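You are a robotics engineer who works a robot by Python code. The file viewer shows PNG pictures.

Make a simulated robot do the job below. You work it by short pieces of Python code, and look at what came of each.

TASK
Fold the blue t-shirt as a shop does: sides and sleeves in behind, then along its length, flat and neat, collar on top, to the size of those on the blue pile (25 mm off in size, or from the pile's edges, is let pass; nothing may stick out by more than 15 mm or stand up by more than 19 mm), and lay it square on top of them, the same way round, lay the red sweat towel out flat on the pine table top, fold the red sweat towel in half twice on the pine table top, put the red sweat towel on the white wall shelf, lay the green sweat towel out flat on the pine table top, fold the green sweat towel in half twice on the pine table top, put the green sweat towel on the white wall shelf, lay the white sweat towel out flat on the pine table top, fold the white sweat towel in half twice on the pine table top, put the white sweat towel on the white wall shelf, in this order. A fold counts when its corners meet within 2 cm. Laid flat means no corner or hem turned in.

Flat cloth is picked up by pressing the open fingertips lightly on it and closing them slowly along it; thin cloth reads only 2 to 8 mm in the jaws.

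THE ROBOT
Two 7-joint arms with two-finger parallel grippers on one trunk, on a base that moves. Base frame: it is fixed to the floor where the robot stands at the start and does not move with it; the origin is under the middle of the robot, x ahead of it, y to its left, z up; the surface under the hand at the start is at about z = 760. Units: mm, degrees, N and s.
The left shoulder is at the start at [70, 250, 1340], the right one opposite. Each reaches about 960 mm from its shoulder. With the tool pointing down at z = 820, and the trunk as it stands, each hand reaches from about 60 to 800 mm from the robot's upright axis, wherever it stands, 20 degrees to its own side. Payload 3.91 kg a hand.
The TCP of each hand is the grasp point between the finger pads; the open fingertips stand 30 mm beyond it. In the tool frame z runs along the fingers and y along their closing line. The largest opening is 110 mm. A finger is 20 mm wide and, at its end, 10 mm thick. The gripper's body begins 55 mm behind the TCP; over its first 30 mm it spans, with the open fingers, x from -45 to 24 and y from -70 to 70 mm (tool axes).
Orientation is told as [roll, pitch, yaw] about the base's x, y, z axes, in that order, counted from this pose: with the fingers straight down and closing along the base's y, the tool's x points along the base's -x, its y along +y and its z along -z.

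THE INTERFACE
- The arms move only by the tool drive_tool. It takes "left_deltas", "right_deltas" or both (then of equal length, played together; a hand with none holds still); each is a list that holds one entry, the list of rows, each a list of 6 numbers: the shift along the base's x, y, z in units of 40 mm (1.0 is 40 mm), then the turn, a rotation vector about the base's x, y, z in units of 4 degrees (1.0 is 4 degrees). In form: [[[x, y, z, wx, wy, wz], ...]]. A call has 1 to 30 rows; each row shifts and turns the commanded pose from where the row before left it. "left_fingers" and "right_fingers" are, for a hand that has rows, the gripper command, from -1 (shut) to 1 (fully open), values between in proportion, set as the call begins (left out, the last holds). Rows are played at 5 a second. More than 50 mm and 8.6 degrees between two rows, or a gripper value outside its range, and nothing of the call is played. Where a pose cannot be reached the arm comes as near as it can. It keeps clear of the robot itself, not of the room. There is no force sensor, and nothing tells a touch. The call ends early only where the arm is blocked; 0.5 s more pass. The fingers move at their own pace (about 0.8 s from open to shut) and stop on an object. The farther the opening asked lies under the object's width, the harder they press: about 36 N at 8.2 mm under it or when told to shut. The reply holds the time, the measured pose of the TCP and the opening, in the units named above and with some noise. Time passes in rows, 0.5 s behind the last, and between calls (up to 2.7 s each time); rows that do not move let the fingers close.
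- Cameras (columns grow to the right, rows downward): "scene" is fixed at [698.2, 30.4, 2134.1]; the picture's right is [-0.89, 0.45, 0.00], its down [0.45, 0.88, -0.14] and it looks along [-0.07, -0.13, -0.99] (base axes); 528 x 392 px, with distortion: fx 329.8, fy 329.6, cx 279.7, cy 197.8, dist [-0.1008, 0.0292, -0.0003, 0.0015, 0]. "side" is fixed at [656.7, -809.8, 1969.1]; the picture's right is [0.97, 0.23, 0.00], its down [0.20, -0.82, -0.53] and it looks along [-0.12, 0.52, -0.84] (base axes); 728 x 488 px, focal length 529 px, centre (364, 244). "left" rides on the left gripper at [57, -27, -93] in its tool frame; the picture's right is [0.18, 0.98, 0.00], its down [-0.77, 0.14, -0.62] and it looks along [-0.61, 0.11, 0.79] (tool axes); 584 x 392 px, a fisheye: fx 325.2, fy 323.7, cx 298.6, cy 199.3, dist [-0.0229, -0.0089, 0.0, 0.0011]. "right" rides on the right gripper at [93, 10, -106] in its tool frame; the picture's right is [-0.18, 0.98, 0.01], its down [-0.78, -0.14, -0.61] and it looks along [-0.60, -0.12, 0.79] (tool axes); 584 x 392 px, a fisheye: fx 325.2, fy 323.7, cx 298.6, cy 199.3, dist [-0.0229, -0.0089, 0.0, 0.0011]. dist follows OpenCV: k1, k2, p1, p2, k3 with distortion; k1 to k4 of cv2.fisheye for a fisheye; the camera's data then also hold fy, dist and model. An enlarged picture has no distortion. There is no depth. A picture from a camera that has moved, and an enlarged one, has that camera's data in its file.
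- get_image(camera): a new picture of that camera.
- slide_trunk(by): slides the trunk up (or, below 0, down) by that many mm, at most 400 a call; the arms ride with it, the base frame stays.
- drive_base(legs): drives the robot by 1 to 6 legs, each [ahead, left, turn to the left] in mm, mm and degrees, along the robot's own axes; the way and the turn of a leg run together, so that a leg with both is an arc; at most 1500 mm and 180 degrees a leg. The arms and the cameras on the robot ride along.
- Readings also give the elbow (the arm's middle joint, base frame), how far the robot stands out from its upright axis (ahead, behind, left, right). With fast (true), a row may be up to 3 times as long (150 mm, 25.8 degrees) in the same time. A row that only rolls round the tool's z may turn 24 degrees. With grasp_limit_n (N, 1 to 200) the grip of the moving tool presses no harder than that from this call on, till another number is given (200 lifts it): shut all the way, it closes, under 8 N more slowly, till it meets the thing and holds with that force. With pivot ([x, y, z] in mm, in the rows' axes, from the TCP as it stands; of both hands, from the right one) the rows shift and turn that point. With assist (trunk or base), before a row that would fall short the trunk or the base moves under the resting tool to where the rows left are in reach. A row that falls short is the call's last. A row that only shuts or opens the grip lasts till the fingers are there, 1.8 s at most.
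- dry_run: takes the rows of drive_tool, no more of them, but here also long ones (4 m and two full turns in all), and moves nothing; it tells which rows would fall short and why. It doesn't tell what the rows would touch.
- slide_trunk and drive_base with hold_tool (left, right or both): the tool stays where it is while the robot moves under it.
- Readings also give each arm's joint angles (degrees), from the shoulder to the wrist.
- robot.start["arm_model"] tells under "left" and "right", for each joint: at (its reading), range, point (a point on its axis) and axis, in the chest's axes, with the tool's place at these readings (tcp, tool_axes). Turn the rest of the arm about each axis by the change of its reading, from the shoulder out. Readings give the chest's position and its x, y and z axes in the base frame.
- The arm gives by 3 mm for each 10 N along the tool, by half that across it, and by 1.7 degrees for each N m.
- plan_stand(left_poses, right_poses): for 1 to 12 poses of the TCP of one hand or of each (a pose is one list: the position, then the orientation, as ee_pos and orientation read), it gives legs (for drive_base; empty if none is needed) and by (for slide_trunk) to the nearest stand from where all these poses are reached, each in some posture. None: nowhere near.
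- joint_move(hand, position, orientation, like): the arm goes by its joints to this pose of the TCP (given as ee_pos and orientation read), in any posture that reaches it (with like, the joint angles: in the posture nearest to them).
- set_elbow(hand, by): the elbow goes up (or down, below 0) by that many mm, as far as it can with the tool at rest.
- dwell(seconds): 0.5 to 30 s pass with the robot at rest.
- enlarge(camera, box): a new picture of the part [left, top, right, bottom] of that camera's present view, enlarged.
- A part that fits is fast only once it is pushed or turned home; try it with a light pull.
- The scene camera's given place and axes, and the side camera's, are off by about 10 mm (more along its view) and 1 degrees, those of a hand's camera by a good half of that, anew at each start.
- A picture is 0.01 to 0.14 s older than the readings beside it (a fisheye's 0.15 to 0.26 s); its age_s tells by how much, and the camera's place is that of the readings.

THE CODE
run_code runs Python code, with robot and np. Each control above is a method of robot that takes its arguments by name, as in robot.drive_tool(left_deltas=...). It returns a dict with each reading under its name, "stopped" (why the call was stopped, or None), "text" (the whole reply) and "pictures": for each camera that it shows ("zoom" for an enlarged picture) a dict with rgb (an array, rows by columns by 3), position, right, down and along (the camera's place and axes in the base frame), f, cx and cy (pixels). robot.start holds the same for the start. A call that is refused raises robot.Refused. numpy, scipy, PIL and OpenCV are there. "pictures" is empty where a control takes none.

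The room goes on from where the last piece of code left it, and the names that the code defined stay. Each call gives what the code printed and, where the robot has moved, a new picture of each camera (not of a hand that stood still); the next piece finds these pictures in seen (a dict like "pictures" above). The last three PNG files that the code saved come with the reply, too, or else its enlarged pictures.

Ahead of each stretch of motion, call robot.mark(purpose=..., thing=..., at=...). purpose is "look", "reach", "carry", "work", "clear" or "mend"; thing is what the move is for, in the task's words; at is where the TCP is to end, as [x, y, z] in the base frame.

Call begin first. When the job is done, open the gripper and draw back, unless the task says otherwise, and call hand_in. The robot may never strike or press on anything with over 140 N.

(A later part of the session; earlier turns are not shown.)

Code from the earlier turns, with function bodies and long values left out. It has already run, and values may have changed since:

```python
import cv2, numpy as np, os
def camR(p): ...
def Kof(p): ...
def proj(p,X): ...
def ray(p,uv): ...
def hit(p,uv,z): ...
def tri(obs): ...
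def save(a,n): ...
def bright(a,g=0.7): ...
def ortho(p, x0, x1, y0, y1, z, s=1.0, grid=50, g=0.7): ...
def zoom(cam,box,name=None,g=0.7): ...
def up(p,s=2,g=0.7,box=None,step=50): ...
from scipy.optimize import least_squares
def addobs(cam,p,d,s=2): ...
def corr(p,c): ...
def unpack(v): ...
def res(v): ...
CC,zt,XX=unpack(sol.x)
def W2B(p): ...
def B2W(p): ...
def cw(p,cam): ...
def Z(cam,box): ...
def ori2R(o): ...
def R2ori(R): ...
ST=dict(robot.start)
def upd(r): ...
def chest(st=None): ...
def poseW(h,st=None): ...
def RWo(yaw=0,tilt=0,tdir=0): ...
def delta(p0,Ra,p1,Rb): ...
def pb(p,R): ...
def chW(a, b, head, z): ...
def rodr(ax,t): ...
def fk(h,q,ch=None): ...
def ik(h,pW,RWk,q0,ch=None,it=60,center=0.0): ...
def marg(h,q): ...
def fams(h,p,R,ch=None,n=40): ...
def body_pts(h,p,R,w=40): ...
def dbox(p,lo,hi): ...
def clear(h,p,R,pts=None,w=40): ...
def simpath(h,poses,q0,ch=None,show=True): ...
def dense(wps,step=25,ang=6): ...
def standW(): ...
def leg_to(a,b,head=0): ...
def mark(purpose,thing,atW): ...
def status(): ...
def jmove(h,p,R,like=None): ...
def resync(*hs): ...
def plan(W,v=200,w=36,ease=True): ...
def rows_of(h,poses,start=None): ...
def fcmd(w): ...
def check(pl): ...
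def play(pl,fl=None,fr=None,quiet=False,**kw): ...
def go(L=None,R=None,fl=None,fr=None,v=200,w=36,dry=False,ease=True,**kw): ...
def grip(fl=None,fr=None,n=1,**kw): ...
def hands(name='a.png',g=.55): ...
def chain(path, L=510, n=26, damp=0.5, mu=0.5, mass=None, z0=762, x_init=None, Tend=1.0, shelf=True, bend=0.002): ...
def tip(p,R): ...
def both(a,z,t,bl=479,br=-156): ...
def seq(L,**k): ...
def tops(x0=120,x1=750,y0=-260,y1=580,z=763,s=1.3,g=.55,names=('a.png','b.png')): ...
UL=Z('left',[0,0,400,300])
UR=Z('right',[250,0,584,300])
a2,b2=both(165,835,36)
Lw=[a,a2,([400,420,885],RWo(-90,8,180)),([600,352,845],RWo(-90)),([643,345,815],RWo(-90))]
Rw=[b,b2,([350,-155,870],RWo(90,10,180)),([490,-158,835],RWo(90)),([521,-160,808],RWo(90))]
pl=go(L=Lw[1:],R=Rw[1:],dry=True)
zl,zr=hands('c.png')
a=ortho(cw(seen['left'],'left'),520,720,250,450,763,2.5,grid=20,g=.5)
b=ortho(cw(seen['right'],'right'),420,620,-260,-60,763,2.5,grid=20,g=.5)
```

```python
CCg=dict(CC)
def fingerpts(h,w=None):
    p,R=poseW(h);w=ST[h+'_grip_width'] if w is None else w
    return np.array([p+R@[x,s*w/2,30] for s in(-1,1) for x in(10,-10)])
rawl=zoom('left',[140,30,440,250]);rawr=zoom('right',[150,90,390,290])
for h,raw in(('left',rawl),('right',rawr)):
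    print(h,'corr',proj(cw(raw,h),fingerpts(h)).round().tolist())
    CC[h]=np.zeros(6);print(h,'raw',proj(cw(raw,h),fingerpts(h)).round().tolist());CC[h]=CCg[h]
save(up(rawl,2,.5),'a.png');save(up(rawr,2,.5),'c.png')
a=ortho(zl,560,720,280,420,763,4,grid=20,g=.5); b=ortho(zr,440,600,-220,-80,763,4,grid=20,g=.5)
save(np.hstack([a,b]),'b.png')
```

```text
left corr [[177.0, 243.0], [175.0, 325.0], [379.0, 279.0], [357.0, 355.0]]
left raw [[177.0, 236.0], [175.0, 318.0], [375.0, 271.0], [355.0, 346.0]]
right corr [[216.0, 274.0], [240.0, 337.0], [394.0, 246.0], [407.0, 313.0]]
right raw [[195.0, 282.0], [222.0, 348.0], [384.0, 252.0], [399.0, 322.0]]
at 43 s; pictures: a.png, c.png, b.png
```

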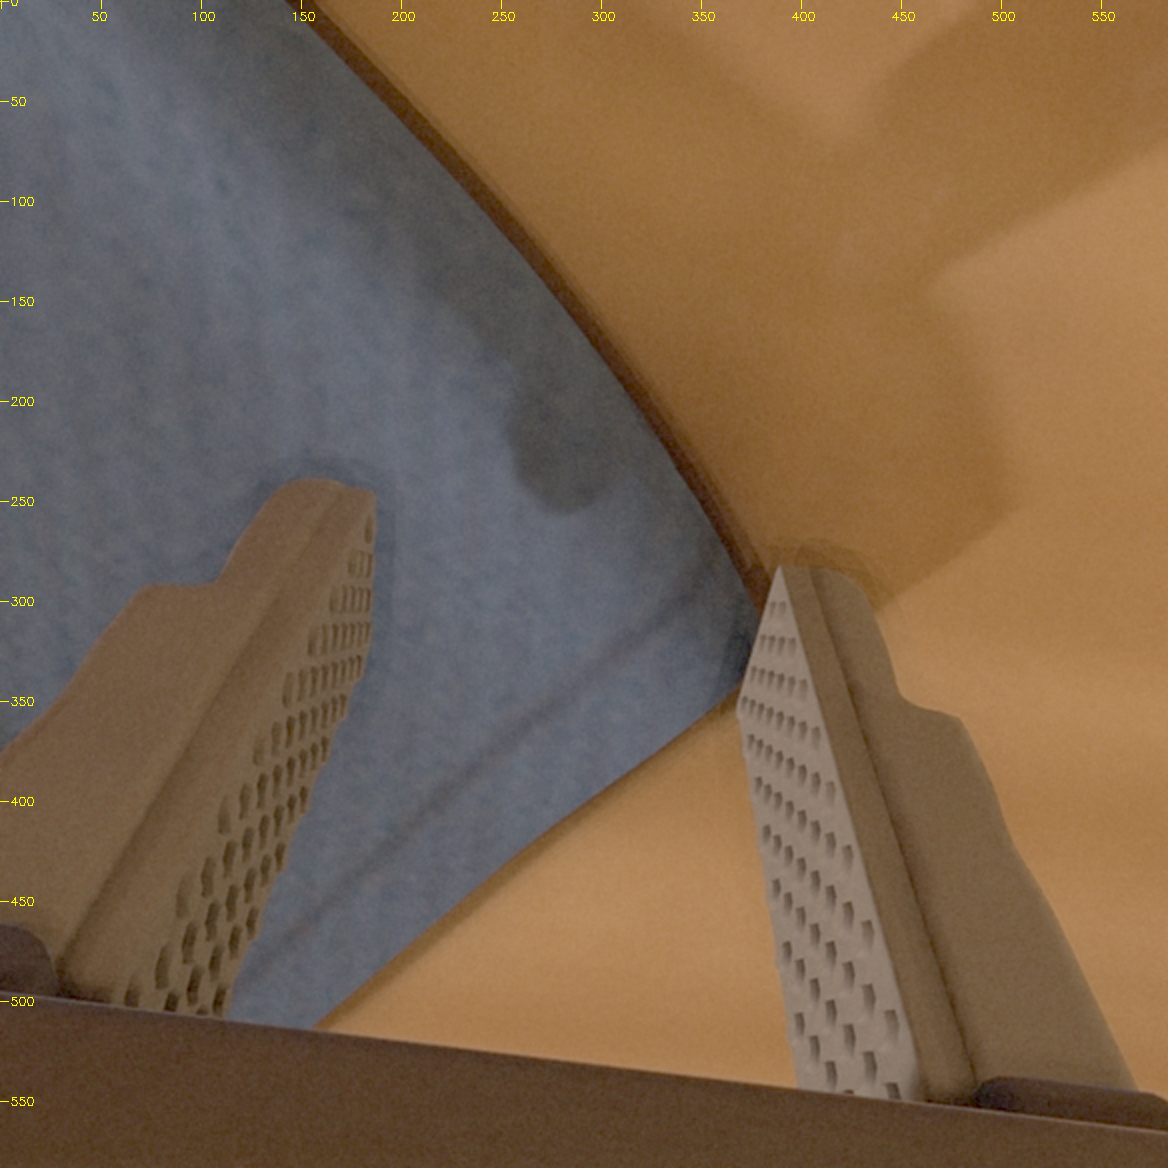

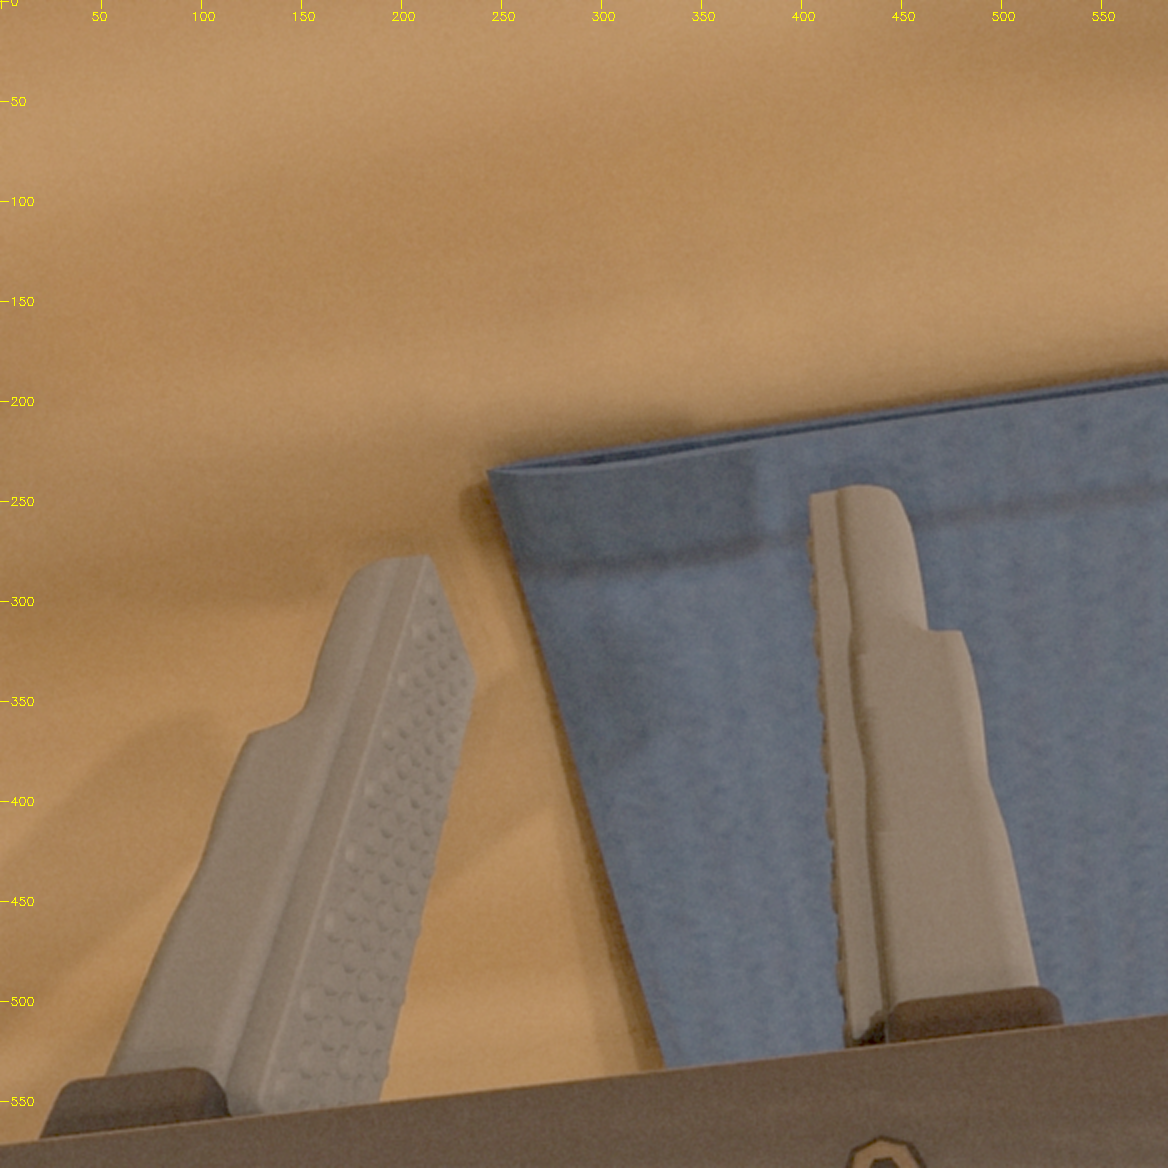

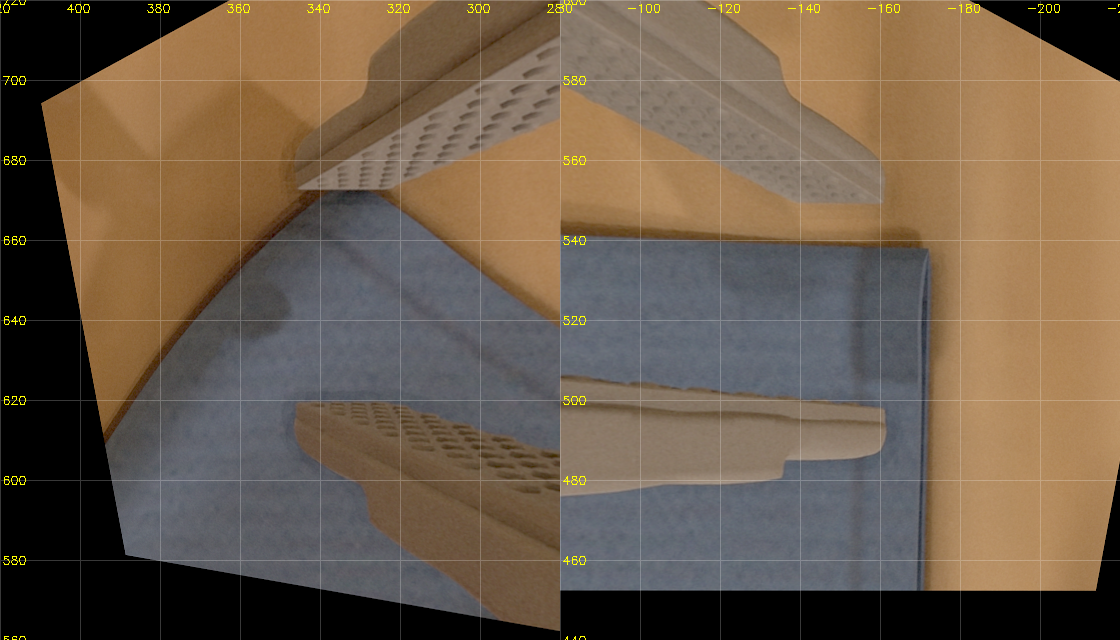

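```python
for h,raw,ob in(('left',rawl,{0:(187,246),2:(389,283),3:(369,356)}),('right',rawr,{0:(213,278),1:(237,337),2:(404,247)})):
    c0=CCg[h].copy()
    def f(t):
        CC[h]=np.r_[t,c0[3:]]; pr=proj(cw(raw,h),fingerpts(h))
        return np.r_[np.concatenate([pr[i]-v for i,v in ob.items()])/2,t/5]
    s=least_squares(f,c0[:3]);CC[h]=np.r_[s.x,c0[3:]];print(h,CC[h],f(s.x))
ZOFF={'left':3.5,'right':-3.5}
_cw=cw
def cw(p,cam):
    q=_cw(p,cam)
    if cam in ZOFF: q['position']=q['position']-[0,0,ZOFF[cam]]
    return q
mark('reach','blue t-shirt',[645,338,793])
r=go(L=[([645,338,803],RWo(-90)),([645,338,793],RWo(-90))],R=[([512,-158,796],RWo(90)),([512,-158,786],RWo(90))],v=[70,40])
```

```text
left [-2.6 -2.9  2.6  0.1 -0.1 -0.1] [ 0.5 -0.1  0.3 -0.6 -0.9  0.7 -0.5 -0.6  0.5]
right [-3.2  0.5 -0.9 -0.4 -0.3 -0.2] [ 0.  -1.4  0.9  2.2 -0.9 -0.6 -0.6  0.1 -0.2]
left [645.7 337.9 796.2] dev [ 0.7 -0.1  3.2] 0.1deg w 44.2 q [ 58.  24. -89.  62.  68. -66. -47.] elb [ 384.  554. 1143.]
right [ 512.3 -159.   789.9] dev [ 0.3 -1.   3.9] 0.3deg w 43.6 q [ 50.  50. -88.  90.  62. -62. -44.] elb [ 275. -380. 1165.]
t 44.0 chest z 1339.9
at 44 s; pictures: scene, right, left, side
```

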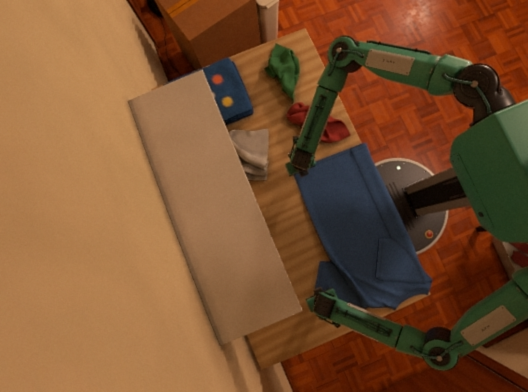

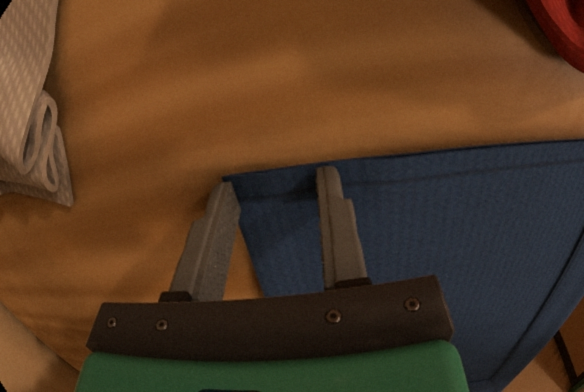

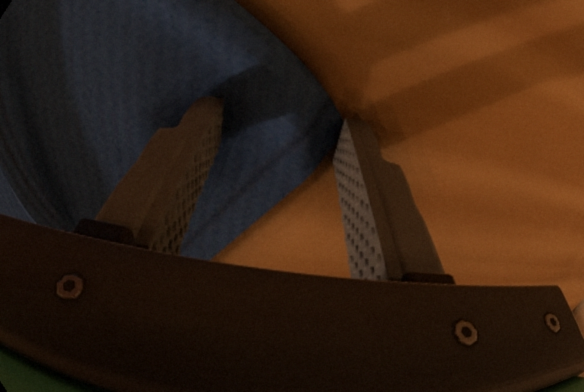

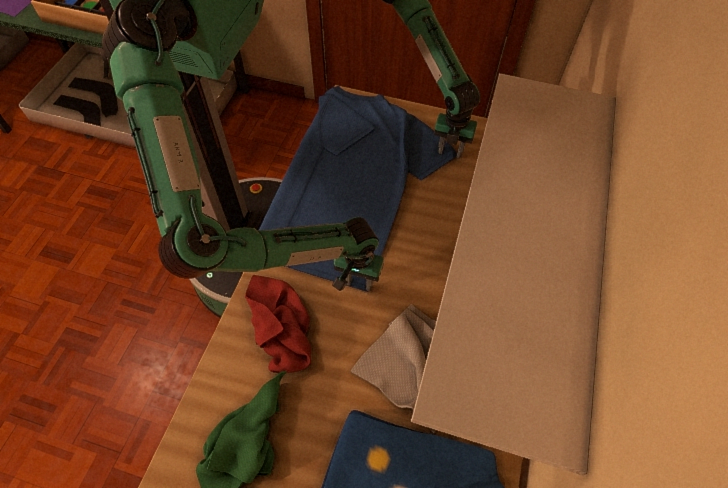

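```python
mark('work','blue t-shirt',[700,338,803])
r=grip(0,0,n=4,grasp_limit_n=30)
zl,zr=hands('c.png')
if min(ST['left_grip_width'],ST['right_grip_width'])>1.5:
    r=go(L=[([655,338,803],RWo(-90)),([705,338,804],RWo(-90))],R=[([521,-158,797],RWo(90)),([570,-158,798],RWo(90))],v=80)
    s1,s2=tops(names=('a.png','b.png'))
```

```text
left [645.8 337.7 796.1] dev [ 0.8 -0.3  3.1] 0.2deg w 3.8 q [ 58.  23. -89.  62.  69. -66. -47.] elb [ 386.  553. 1142.]
right [ 512.3 -158.1  789.5] dev [ 0.3 -0.1  3.5] 0.3deg w 4.3 q [ 50.  50. -88.  89.  62. -62. -44.] elb [ 276. -379. 1164.]
t 46.2 chest z 1339.6
left [705.2 338.4 803.8] dev [ 0.2  0.4 -0.2] 0.3deg w 3.7 q [ 60.  16. -86.  46.  71. -67. -58.] elb [ 405.  504. 1147.]
right [ 570.1 -158.9  797.3] dev [ 0.1 -0.9 -0.7] 0.2deg w 4.2 q [ 54.  45. -88.  80.  67. -63. -50.] elb [ 305. -355. 1164.]
t 48.4 chest z 1339.9
at 48 s; pictures: scene, right, left, side, c.png, a.png, b.png
```

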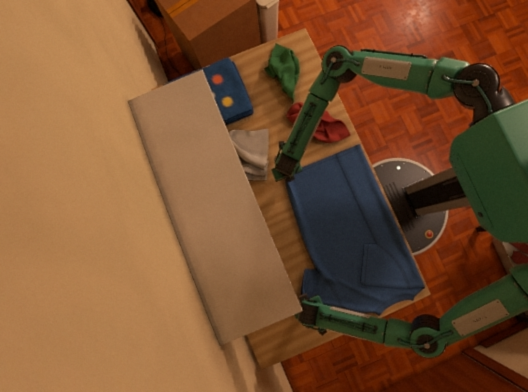

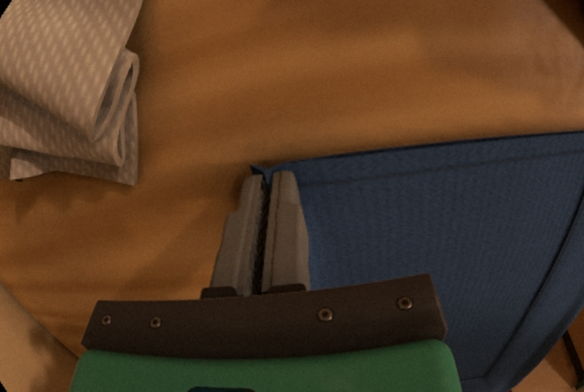

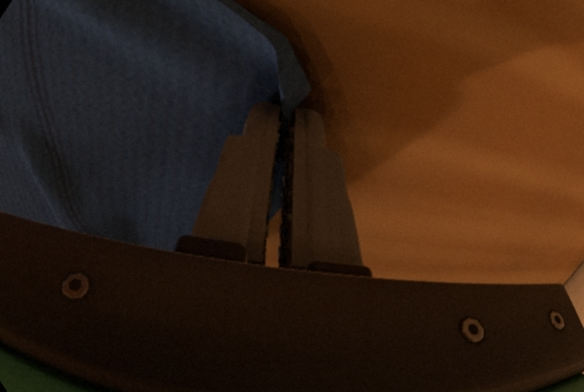

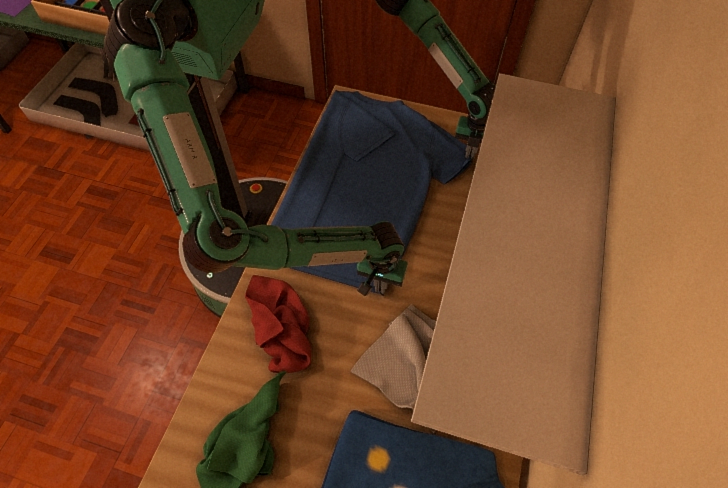

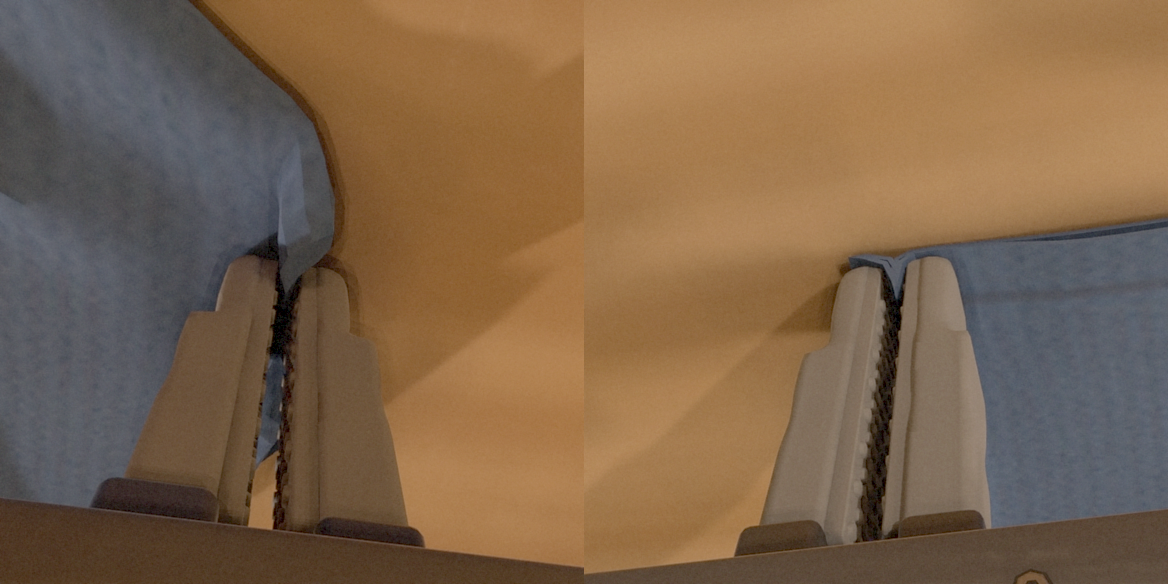

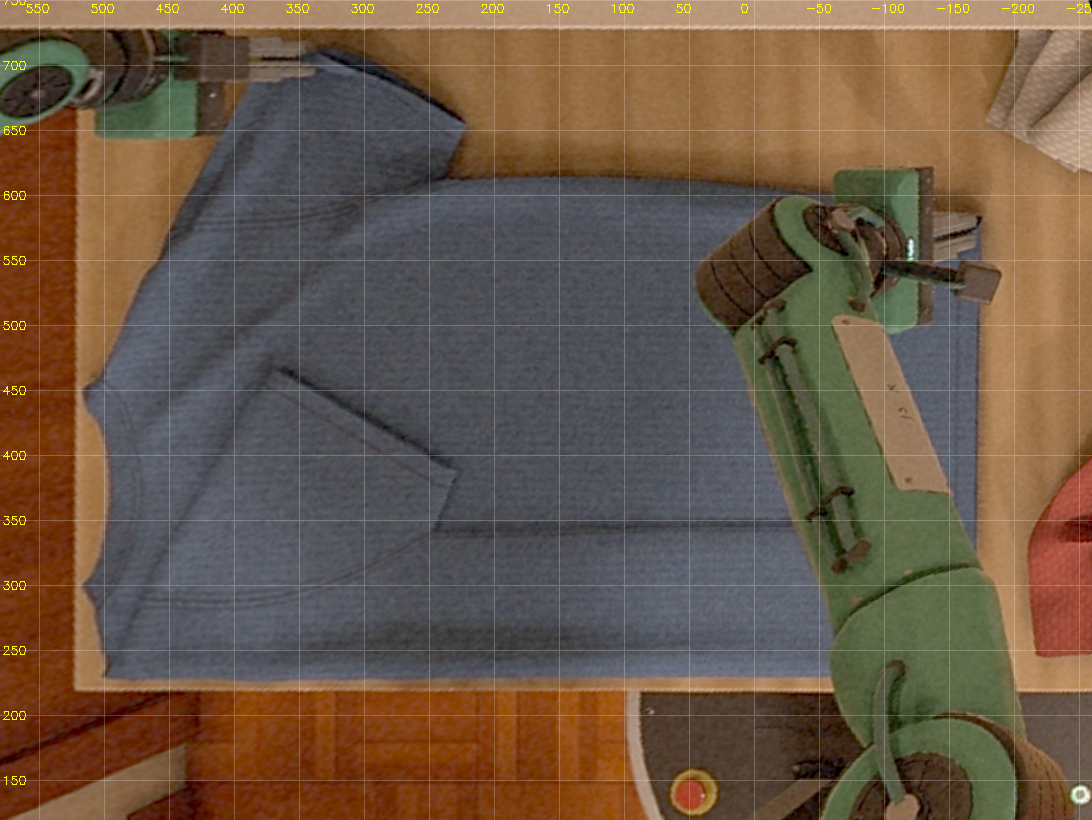

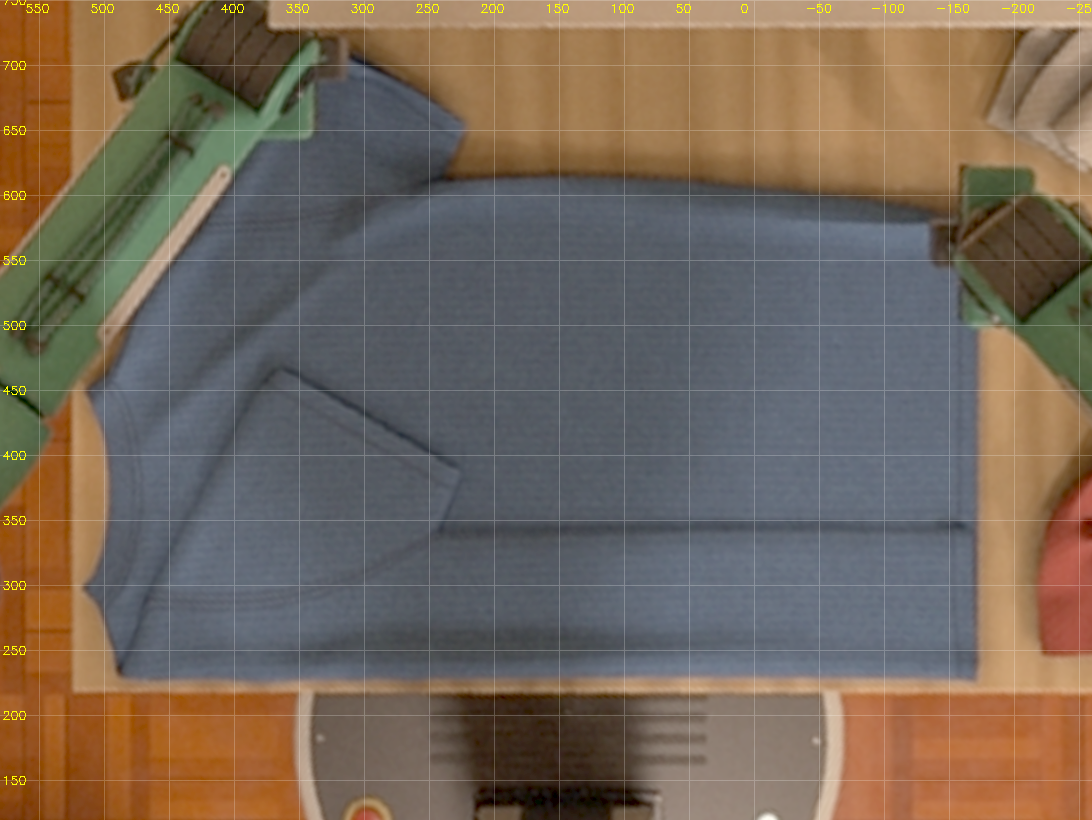

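```python
Lw=[];Rw=[]
for th,t in((25,3),(55,10),(90,18),(125,26),(155,34),(172,38)):
    c,s=np.cos(np.radians(th)),np.sin(np.radians(th))
    Lw.append(tip([509+196*c,338,770+190*s-(8 if th>170 else 0)],RWo(-90,t,180)))
    Rw.append(tip([505+65*c,-160,766+62*s],RWo(90,t,180)))
pl=go(L=Lw,R=Rw,v=170,dry=True)
mark('work','blue t-shirt',Lw[-1][0])
r=play(pl)
s1,s2=tops(names=('a.png','b.png'));zl,zr=hands('c.png')
```

```text
left err 0 margin 7 clear shelf/wall/table [ 12.5 219.6  44.4] q end [ 10.8  46.7 -83.2 123.3 -23.  -75.8   1. ] elbow [ 123.8  691.9 1056.3]
right err 0 margin 29 clear shelf/wall/table [130.2 353.4  30.6] q end [ 15.   60.6 -69.5 111.8  -6.6 -48.9  -5.6] elbow [ 127.5 -424.7 1137. ]
rows 19 dry: every row is in reach
left [296.1 338.9 812. ] dev [-0.3  0.9 -0.1] 0.3deg w 3.6 q [  35.   45. -112.  123.  -18.  -82.   19.] elb [ 233.  681. 1094.]
right [ 422.7 -160.   797.9] dev [ 0.5  0.  -0.4] 0.2deg w 4.1 q [ 29.  62. -87. 112.  -8. -50.   4.] elb [ 167. -430. 1161.]
t 52.7 chest z 1340.5
at 53 s; pictures: scene, right, left, side, a.png, b.png, c.png
```

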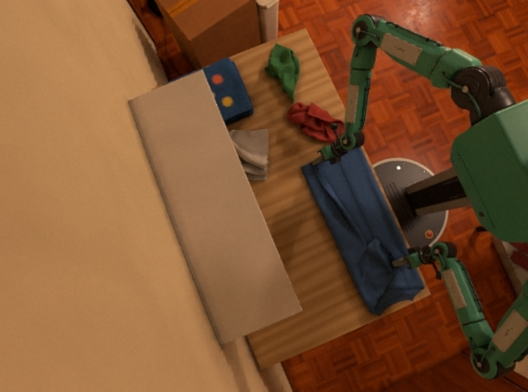

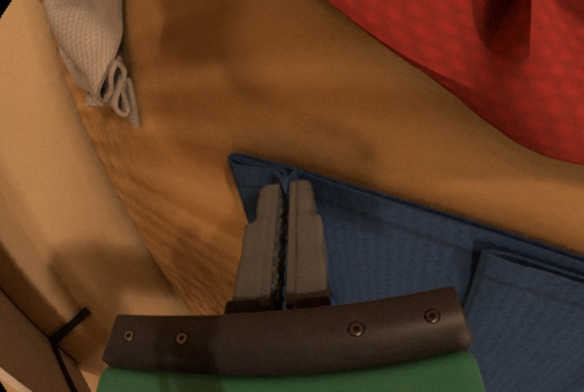

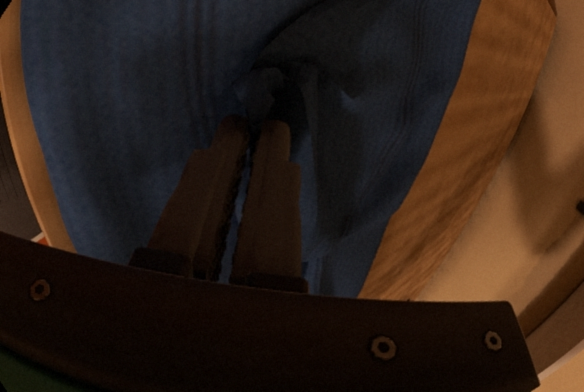

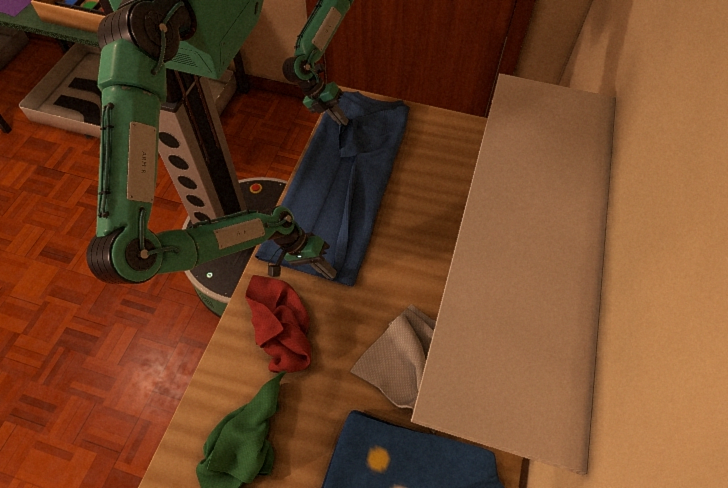

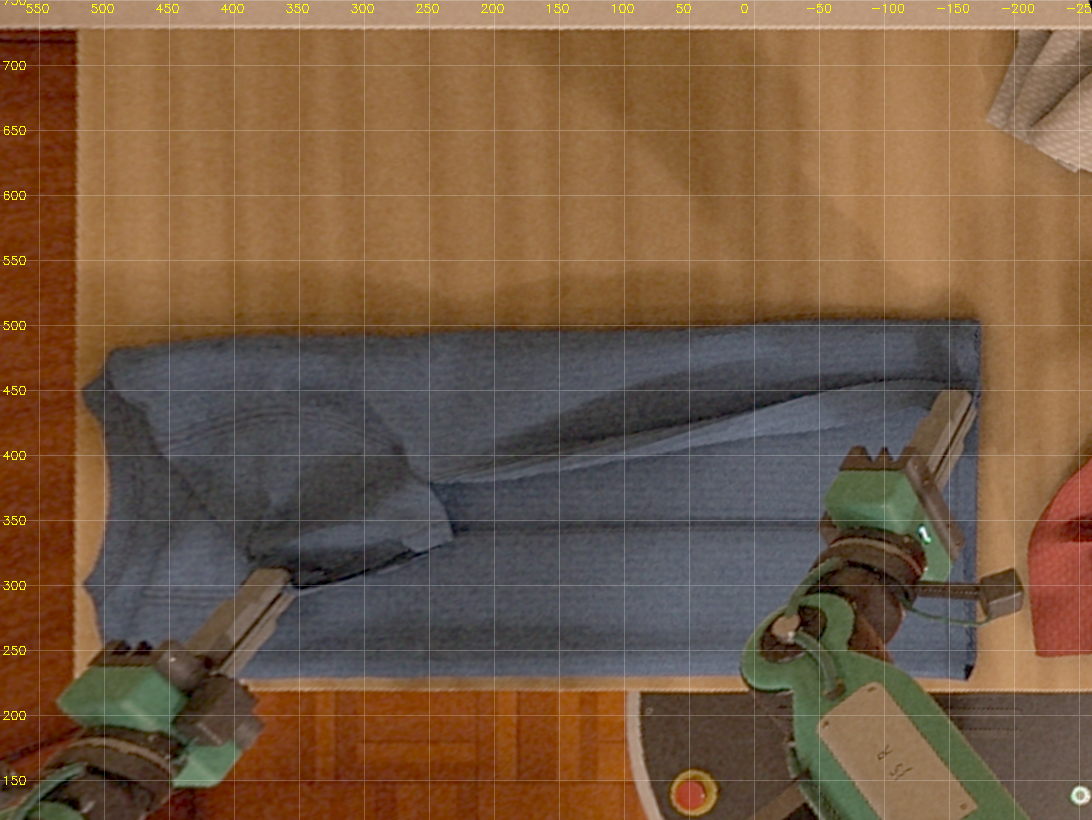

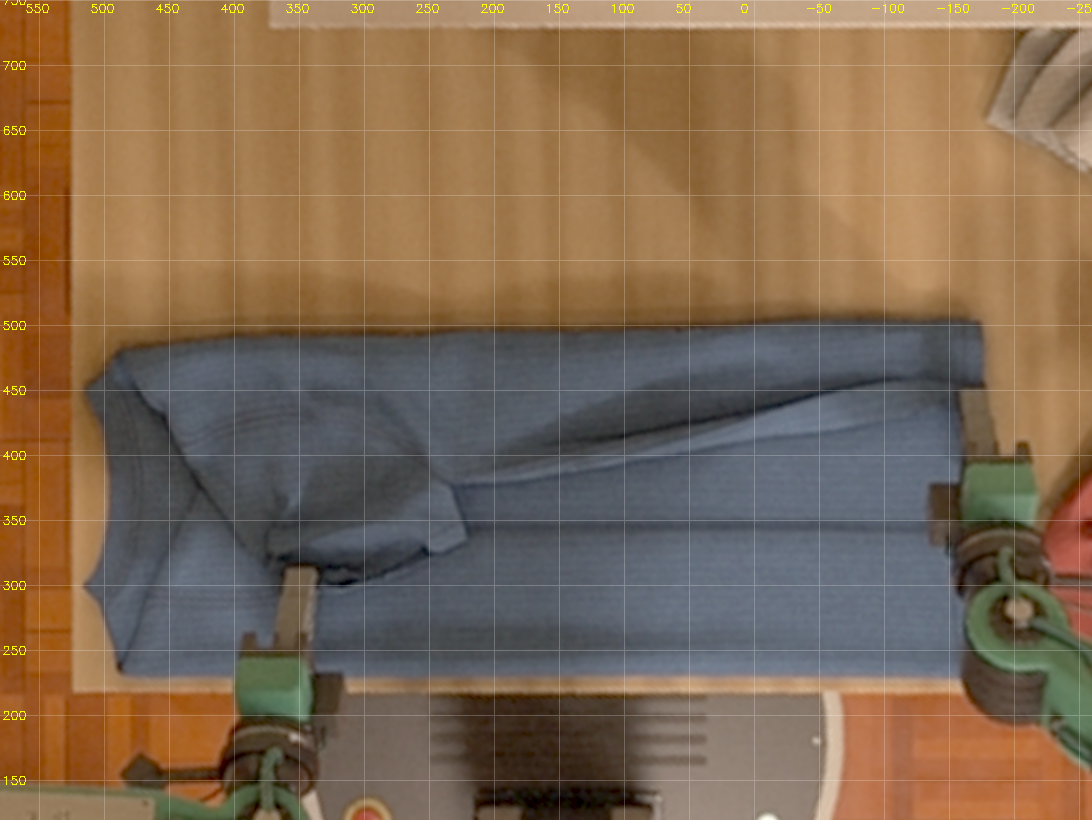

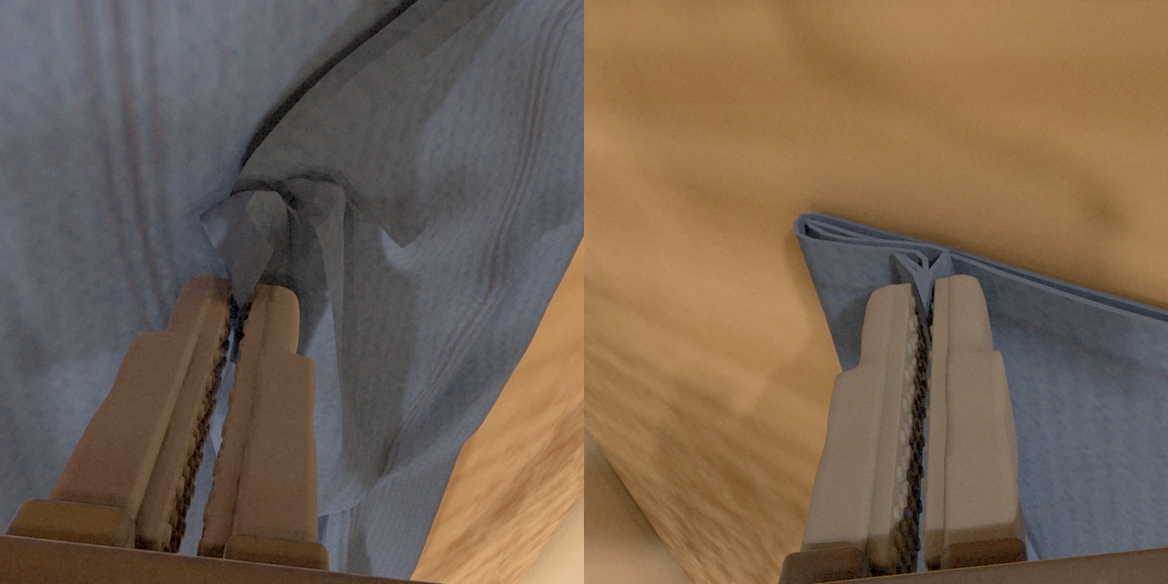

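```python
PL=[(400,865,30),(510,925,18),(605,895,8),(510,930,16),(420,865,26),(345,805,35),(308,786,38)]
PR=[(462,795,32),(500,820,22),(520,815,16),(502,820,20),(474,797,28),(448,778,35),(438,772,38)]
Lw=[tip([a,338,z],RWo(-90,t,180)) for a,z,t in PL];Rw=[tip([a,-161,z],RWo(90,t,180)) for a,z,t in PR]
pl=go(L=Lw,R=Rw,v=170,dry=True)
mark('mend','blue t-shirt',Lw[-1][0])
r=play(pl)
s1,s2=tops(names=('a.png','b.png'));zl,zr=hands('c.png')
```

```text
left err 0 margin 15 clear shelf/wall/table [ 91.9 332.9  42. ] q end [  9.8  46.6 -83.1 123.  -23.8 -75.6   1.2] elbow [ 116.9  691.4 1055.6]
right err 0 margin 32 clear shelf/wall/table [218.9 429.4  28. ] q end [ 14.2  60.3 -68.9 111.2  -6.8 -48.4  -5.8] elbow [ 123.  -423.5 1135.6]
rows 23 dry: every row is in reach
left [289.8 338.3 809.9] dev [0.3 0.3 0.3] 0.3deg w 3.4 q [  35.   45. -112.  124.  -19.  -82.   19.] elb [ 230.  681. 1091.]
right [ 419.8 -161.1  795.1] dev [ 0.3 -0.1 -0.5] 0.4deg w 4.1 q [ 29.  62. -88. 112.  -9. -50.   5.] elb [ 166. -431. 1161.]
t 57.9 chest z 1339.5
at 59 s; pictures: scene, left, side, a.png, b.png, c.png
```

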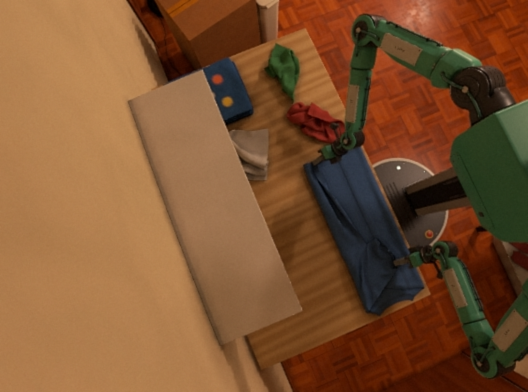

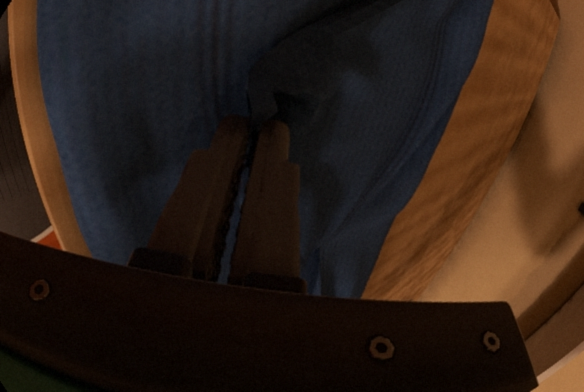

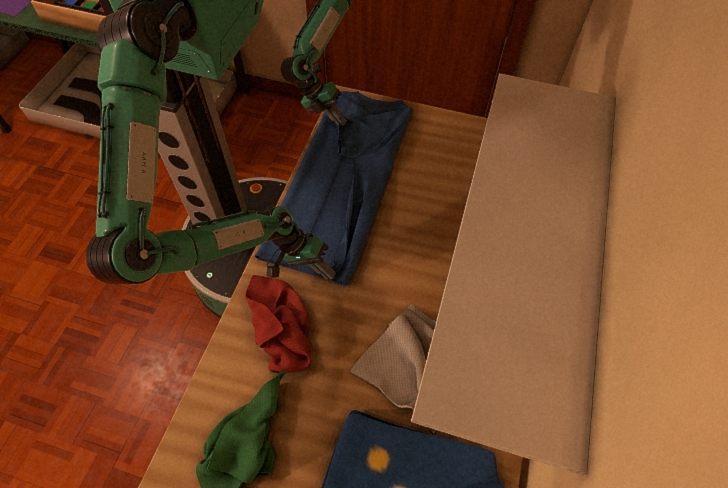

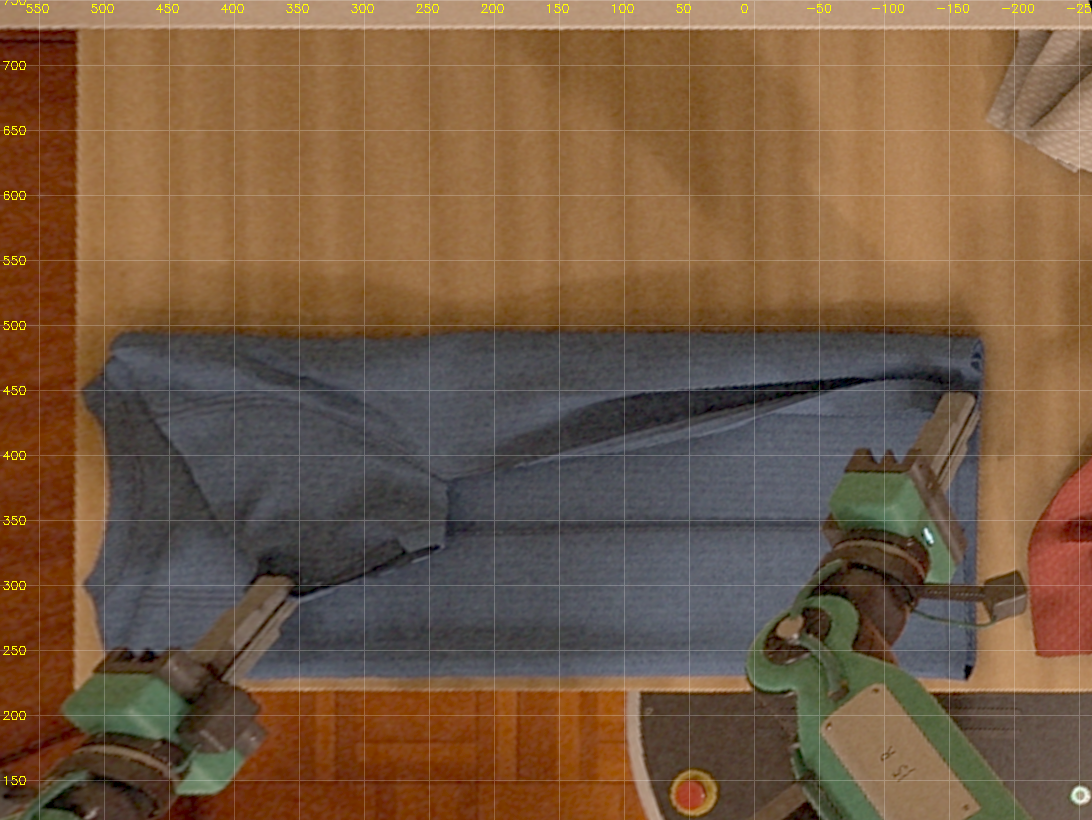

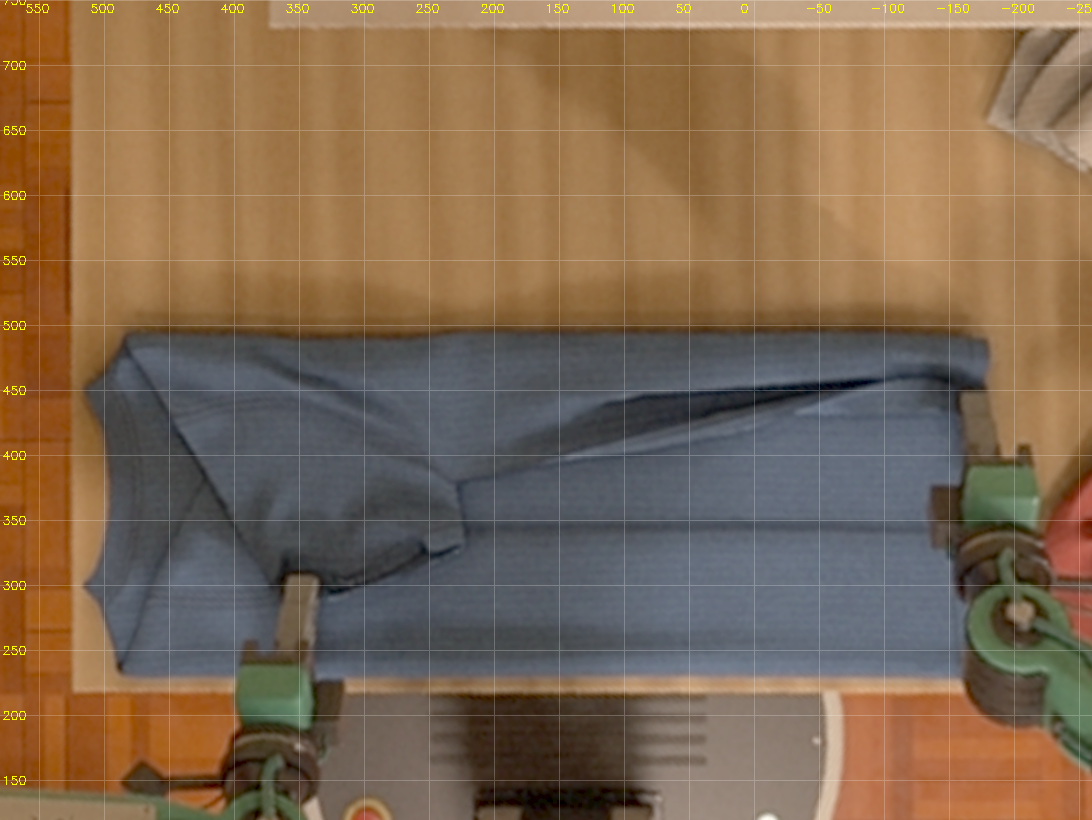

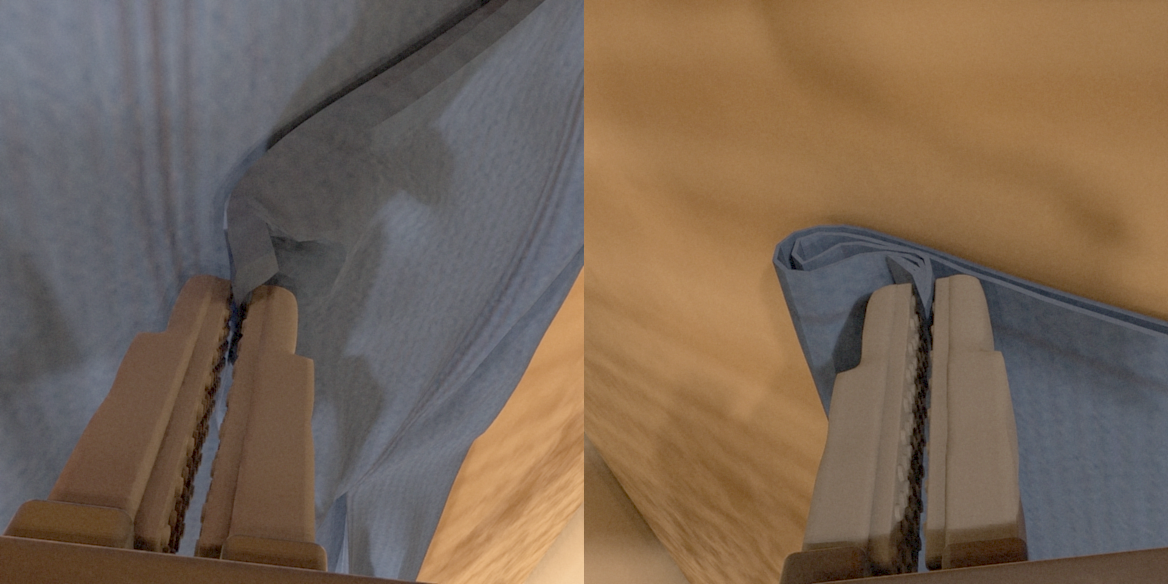

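```python
mark('work','blue t-shirt',[402,-161,796])
r=go(L=[tip([301,338,785],RWo(-90,38,180))],R=[tip([421,-161,773],RWo(90,38,180))],v=60,quiet=True)
zl,zr=hands('c.png')
mark('clear','blue t-shirt',[340,-161,850])
r=go(L=[tip([301,338,788],RWo(-90,38,180))],R=[tip([421,-161,777],RWo(90,38,180))],fl=18,fr=18,v=20,quiet=True)
r=go(L=[tip([258,338,790],RWo(-90,36,180)),tip([245,338,835],RWo(-90,26,180))],R=[tip([380,-161,779],RWo(90,36,180)),tip([360,-161,825],RWo(90,26,180))],v=90)
s1,s2=tops(names=('a.png','b.png'))
```

```text
left [232.9 338.  861.9] dev [ 1.1 -0.  -0.1] 0.2deg w 18.4 q [  34.   48. -111.  136.   -7.  -88.   14.] elb [ 221.  696. 1102.]
right [ 346.9 -161.5  851.2] dev [ 0.1 -0.5 -0.8] 0.1deg w 18.1 q [ 30.  71. -88. 127.   7. -57.  -5.] elb [ 141. -458. 1209.]
t 63.1 chest z 1338.7
at 63 s; pictures: scene, right, left, side, c.png, a.png, b.png
```

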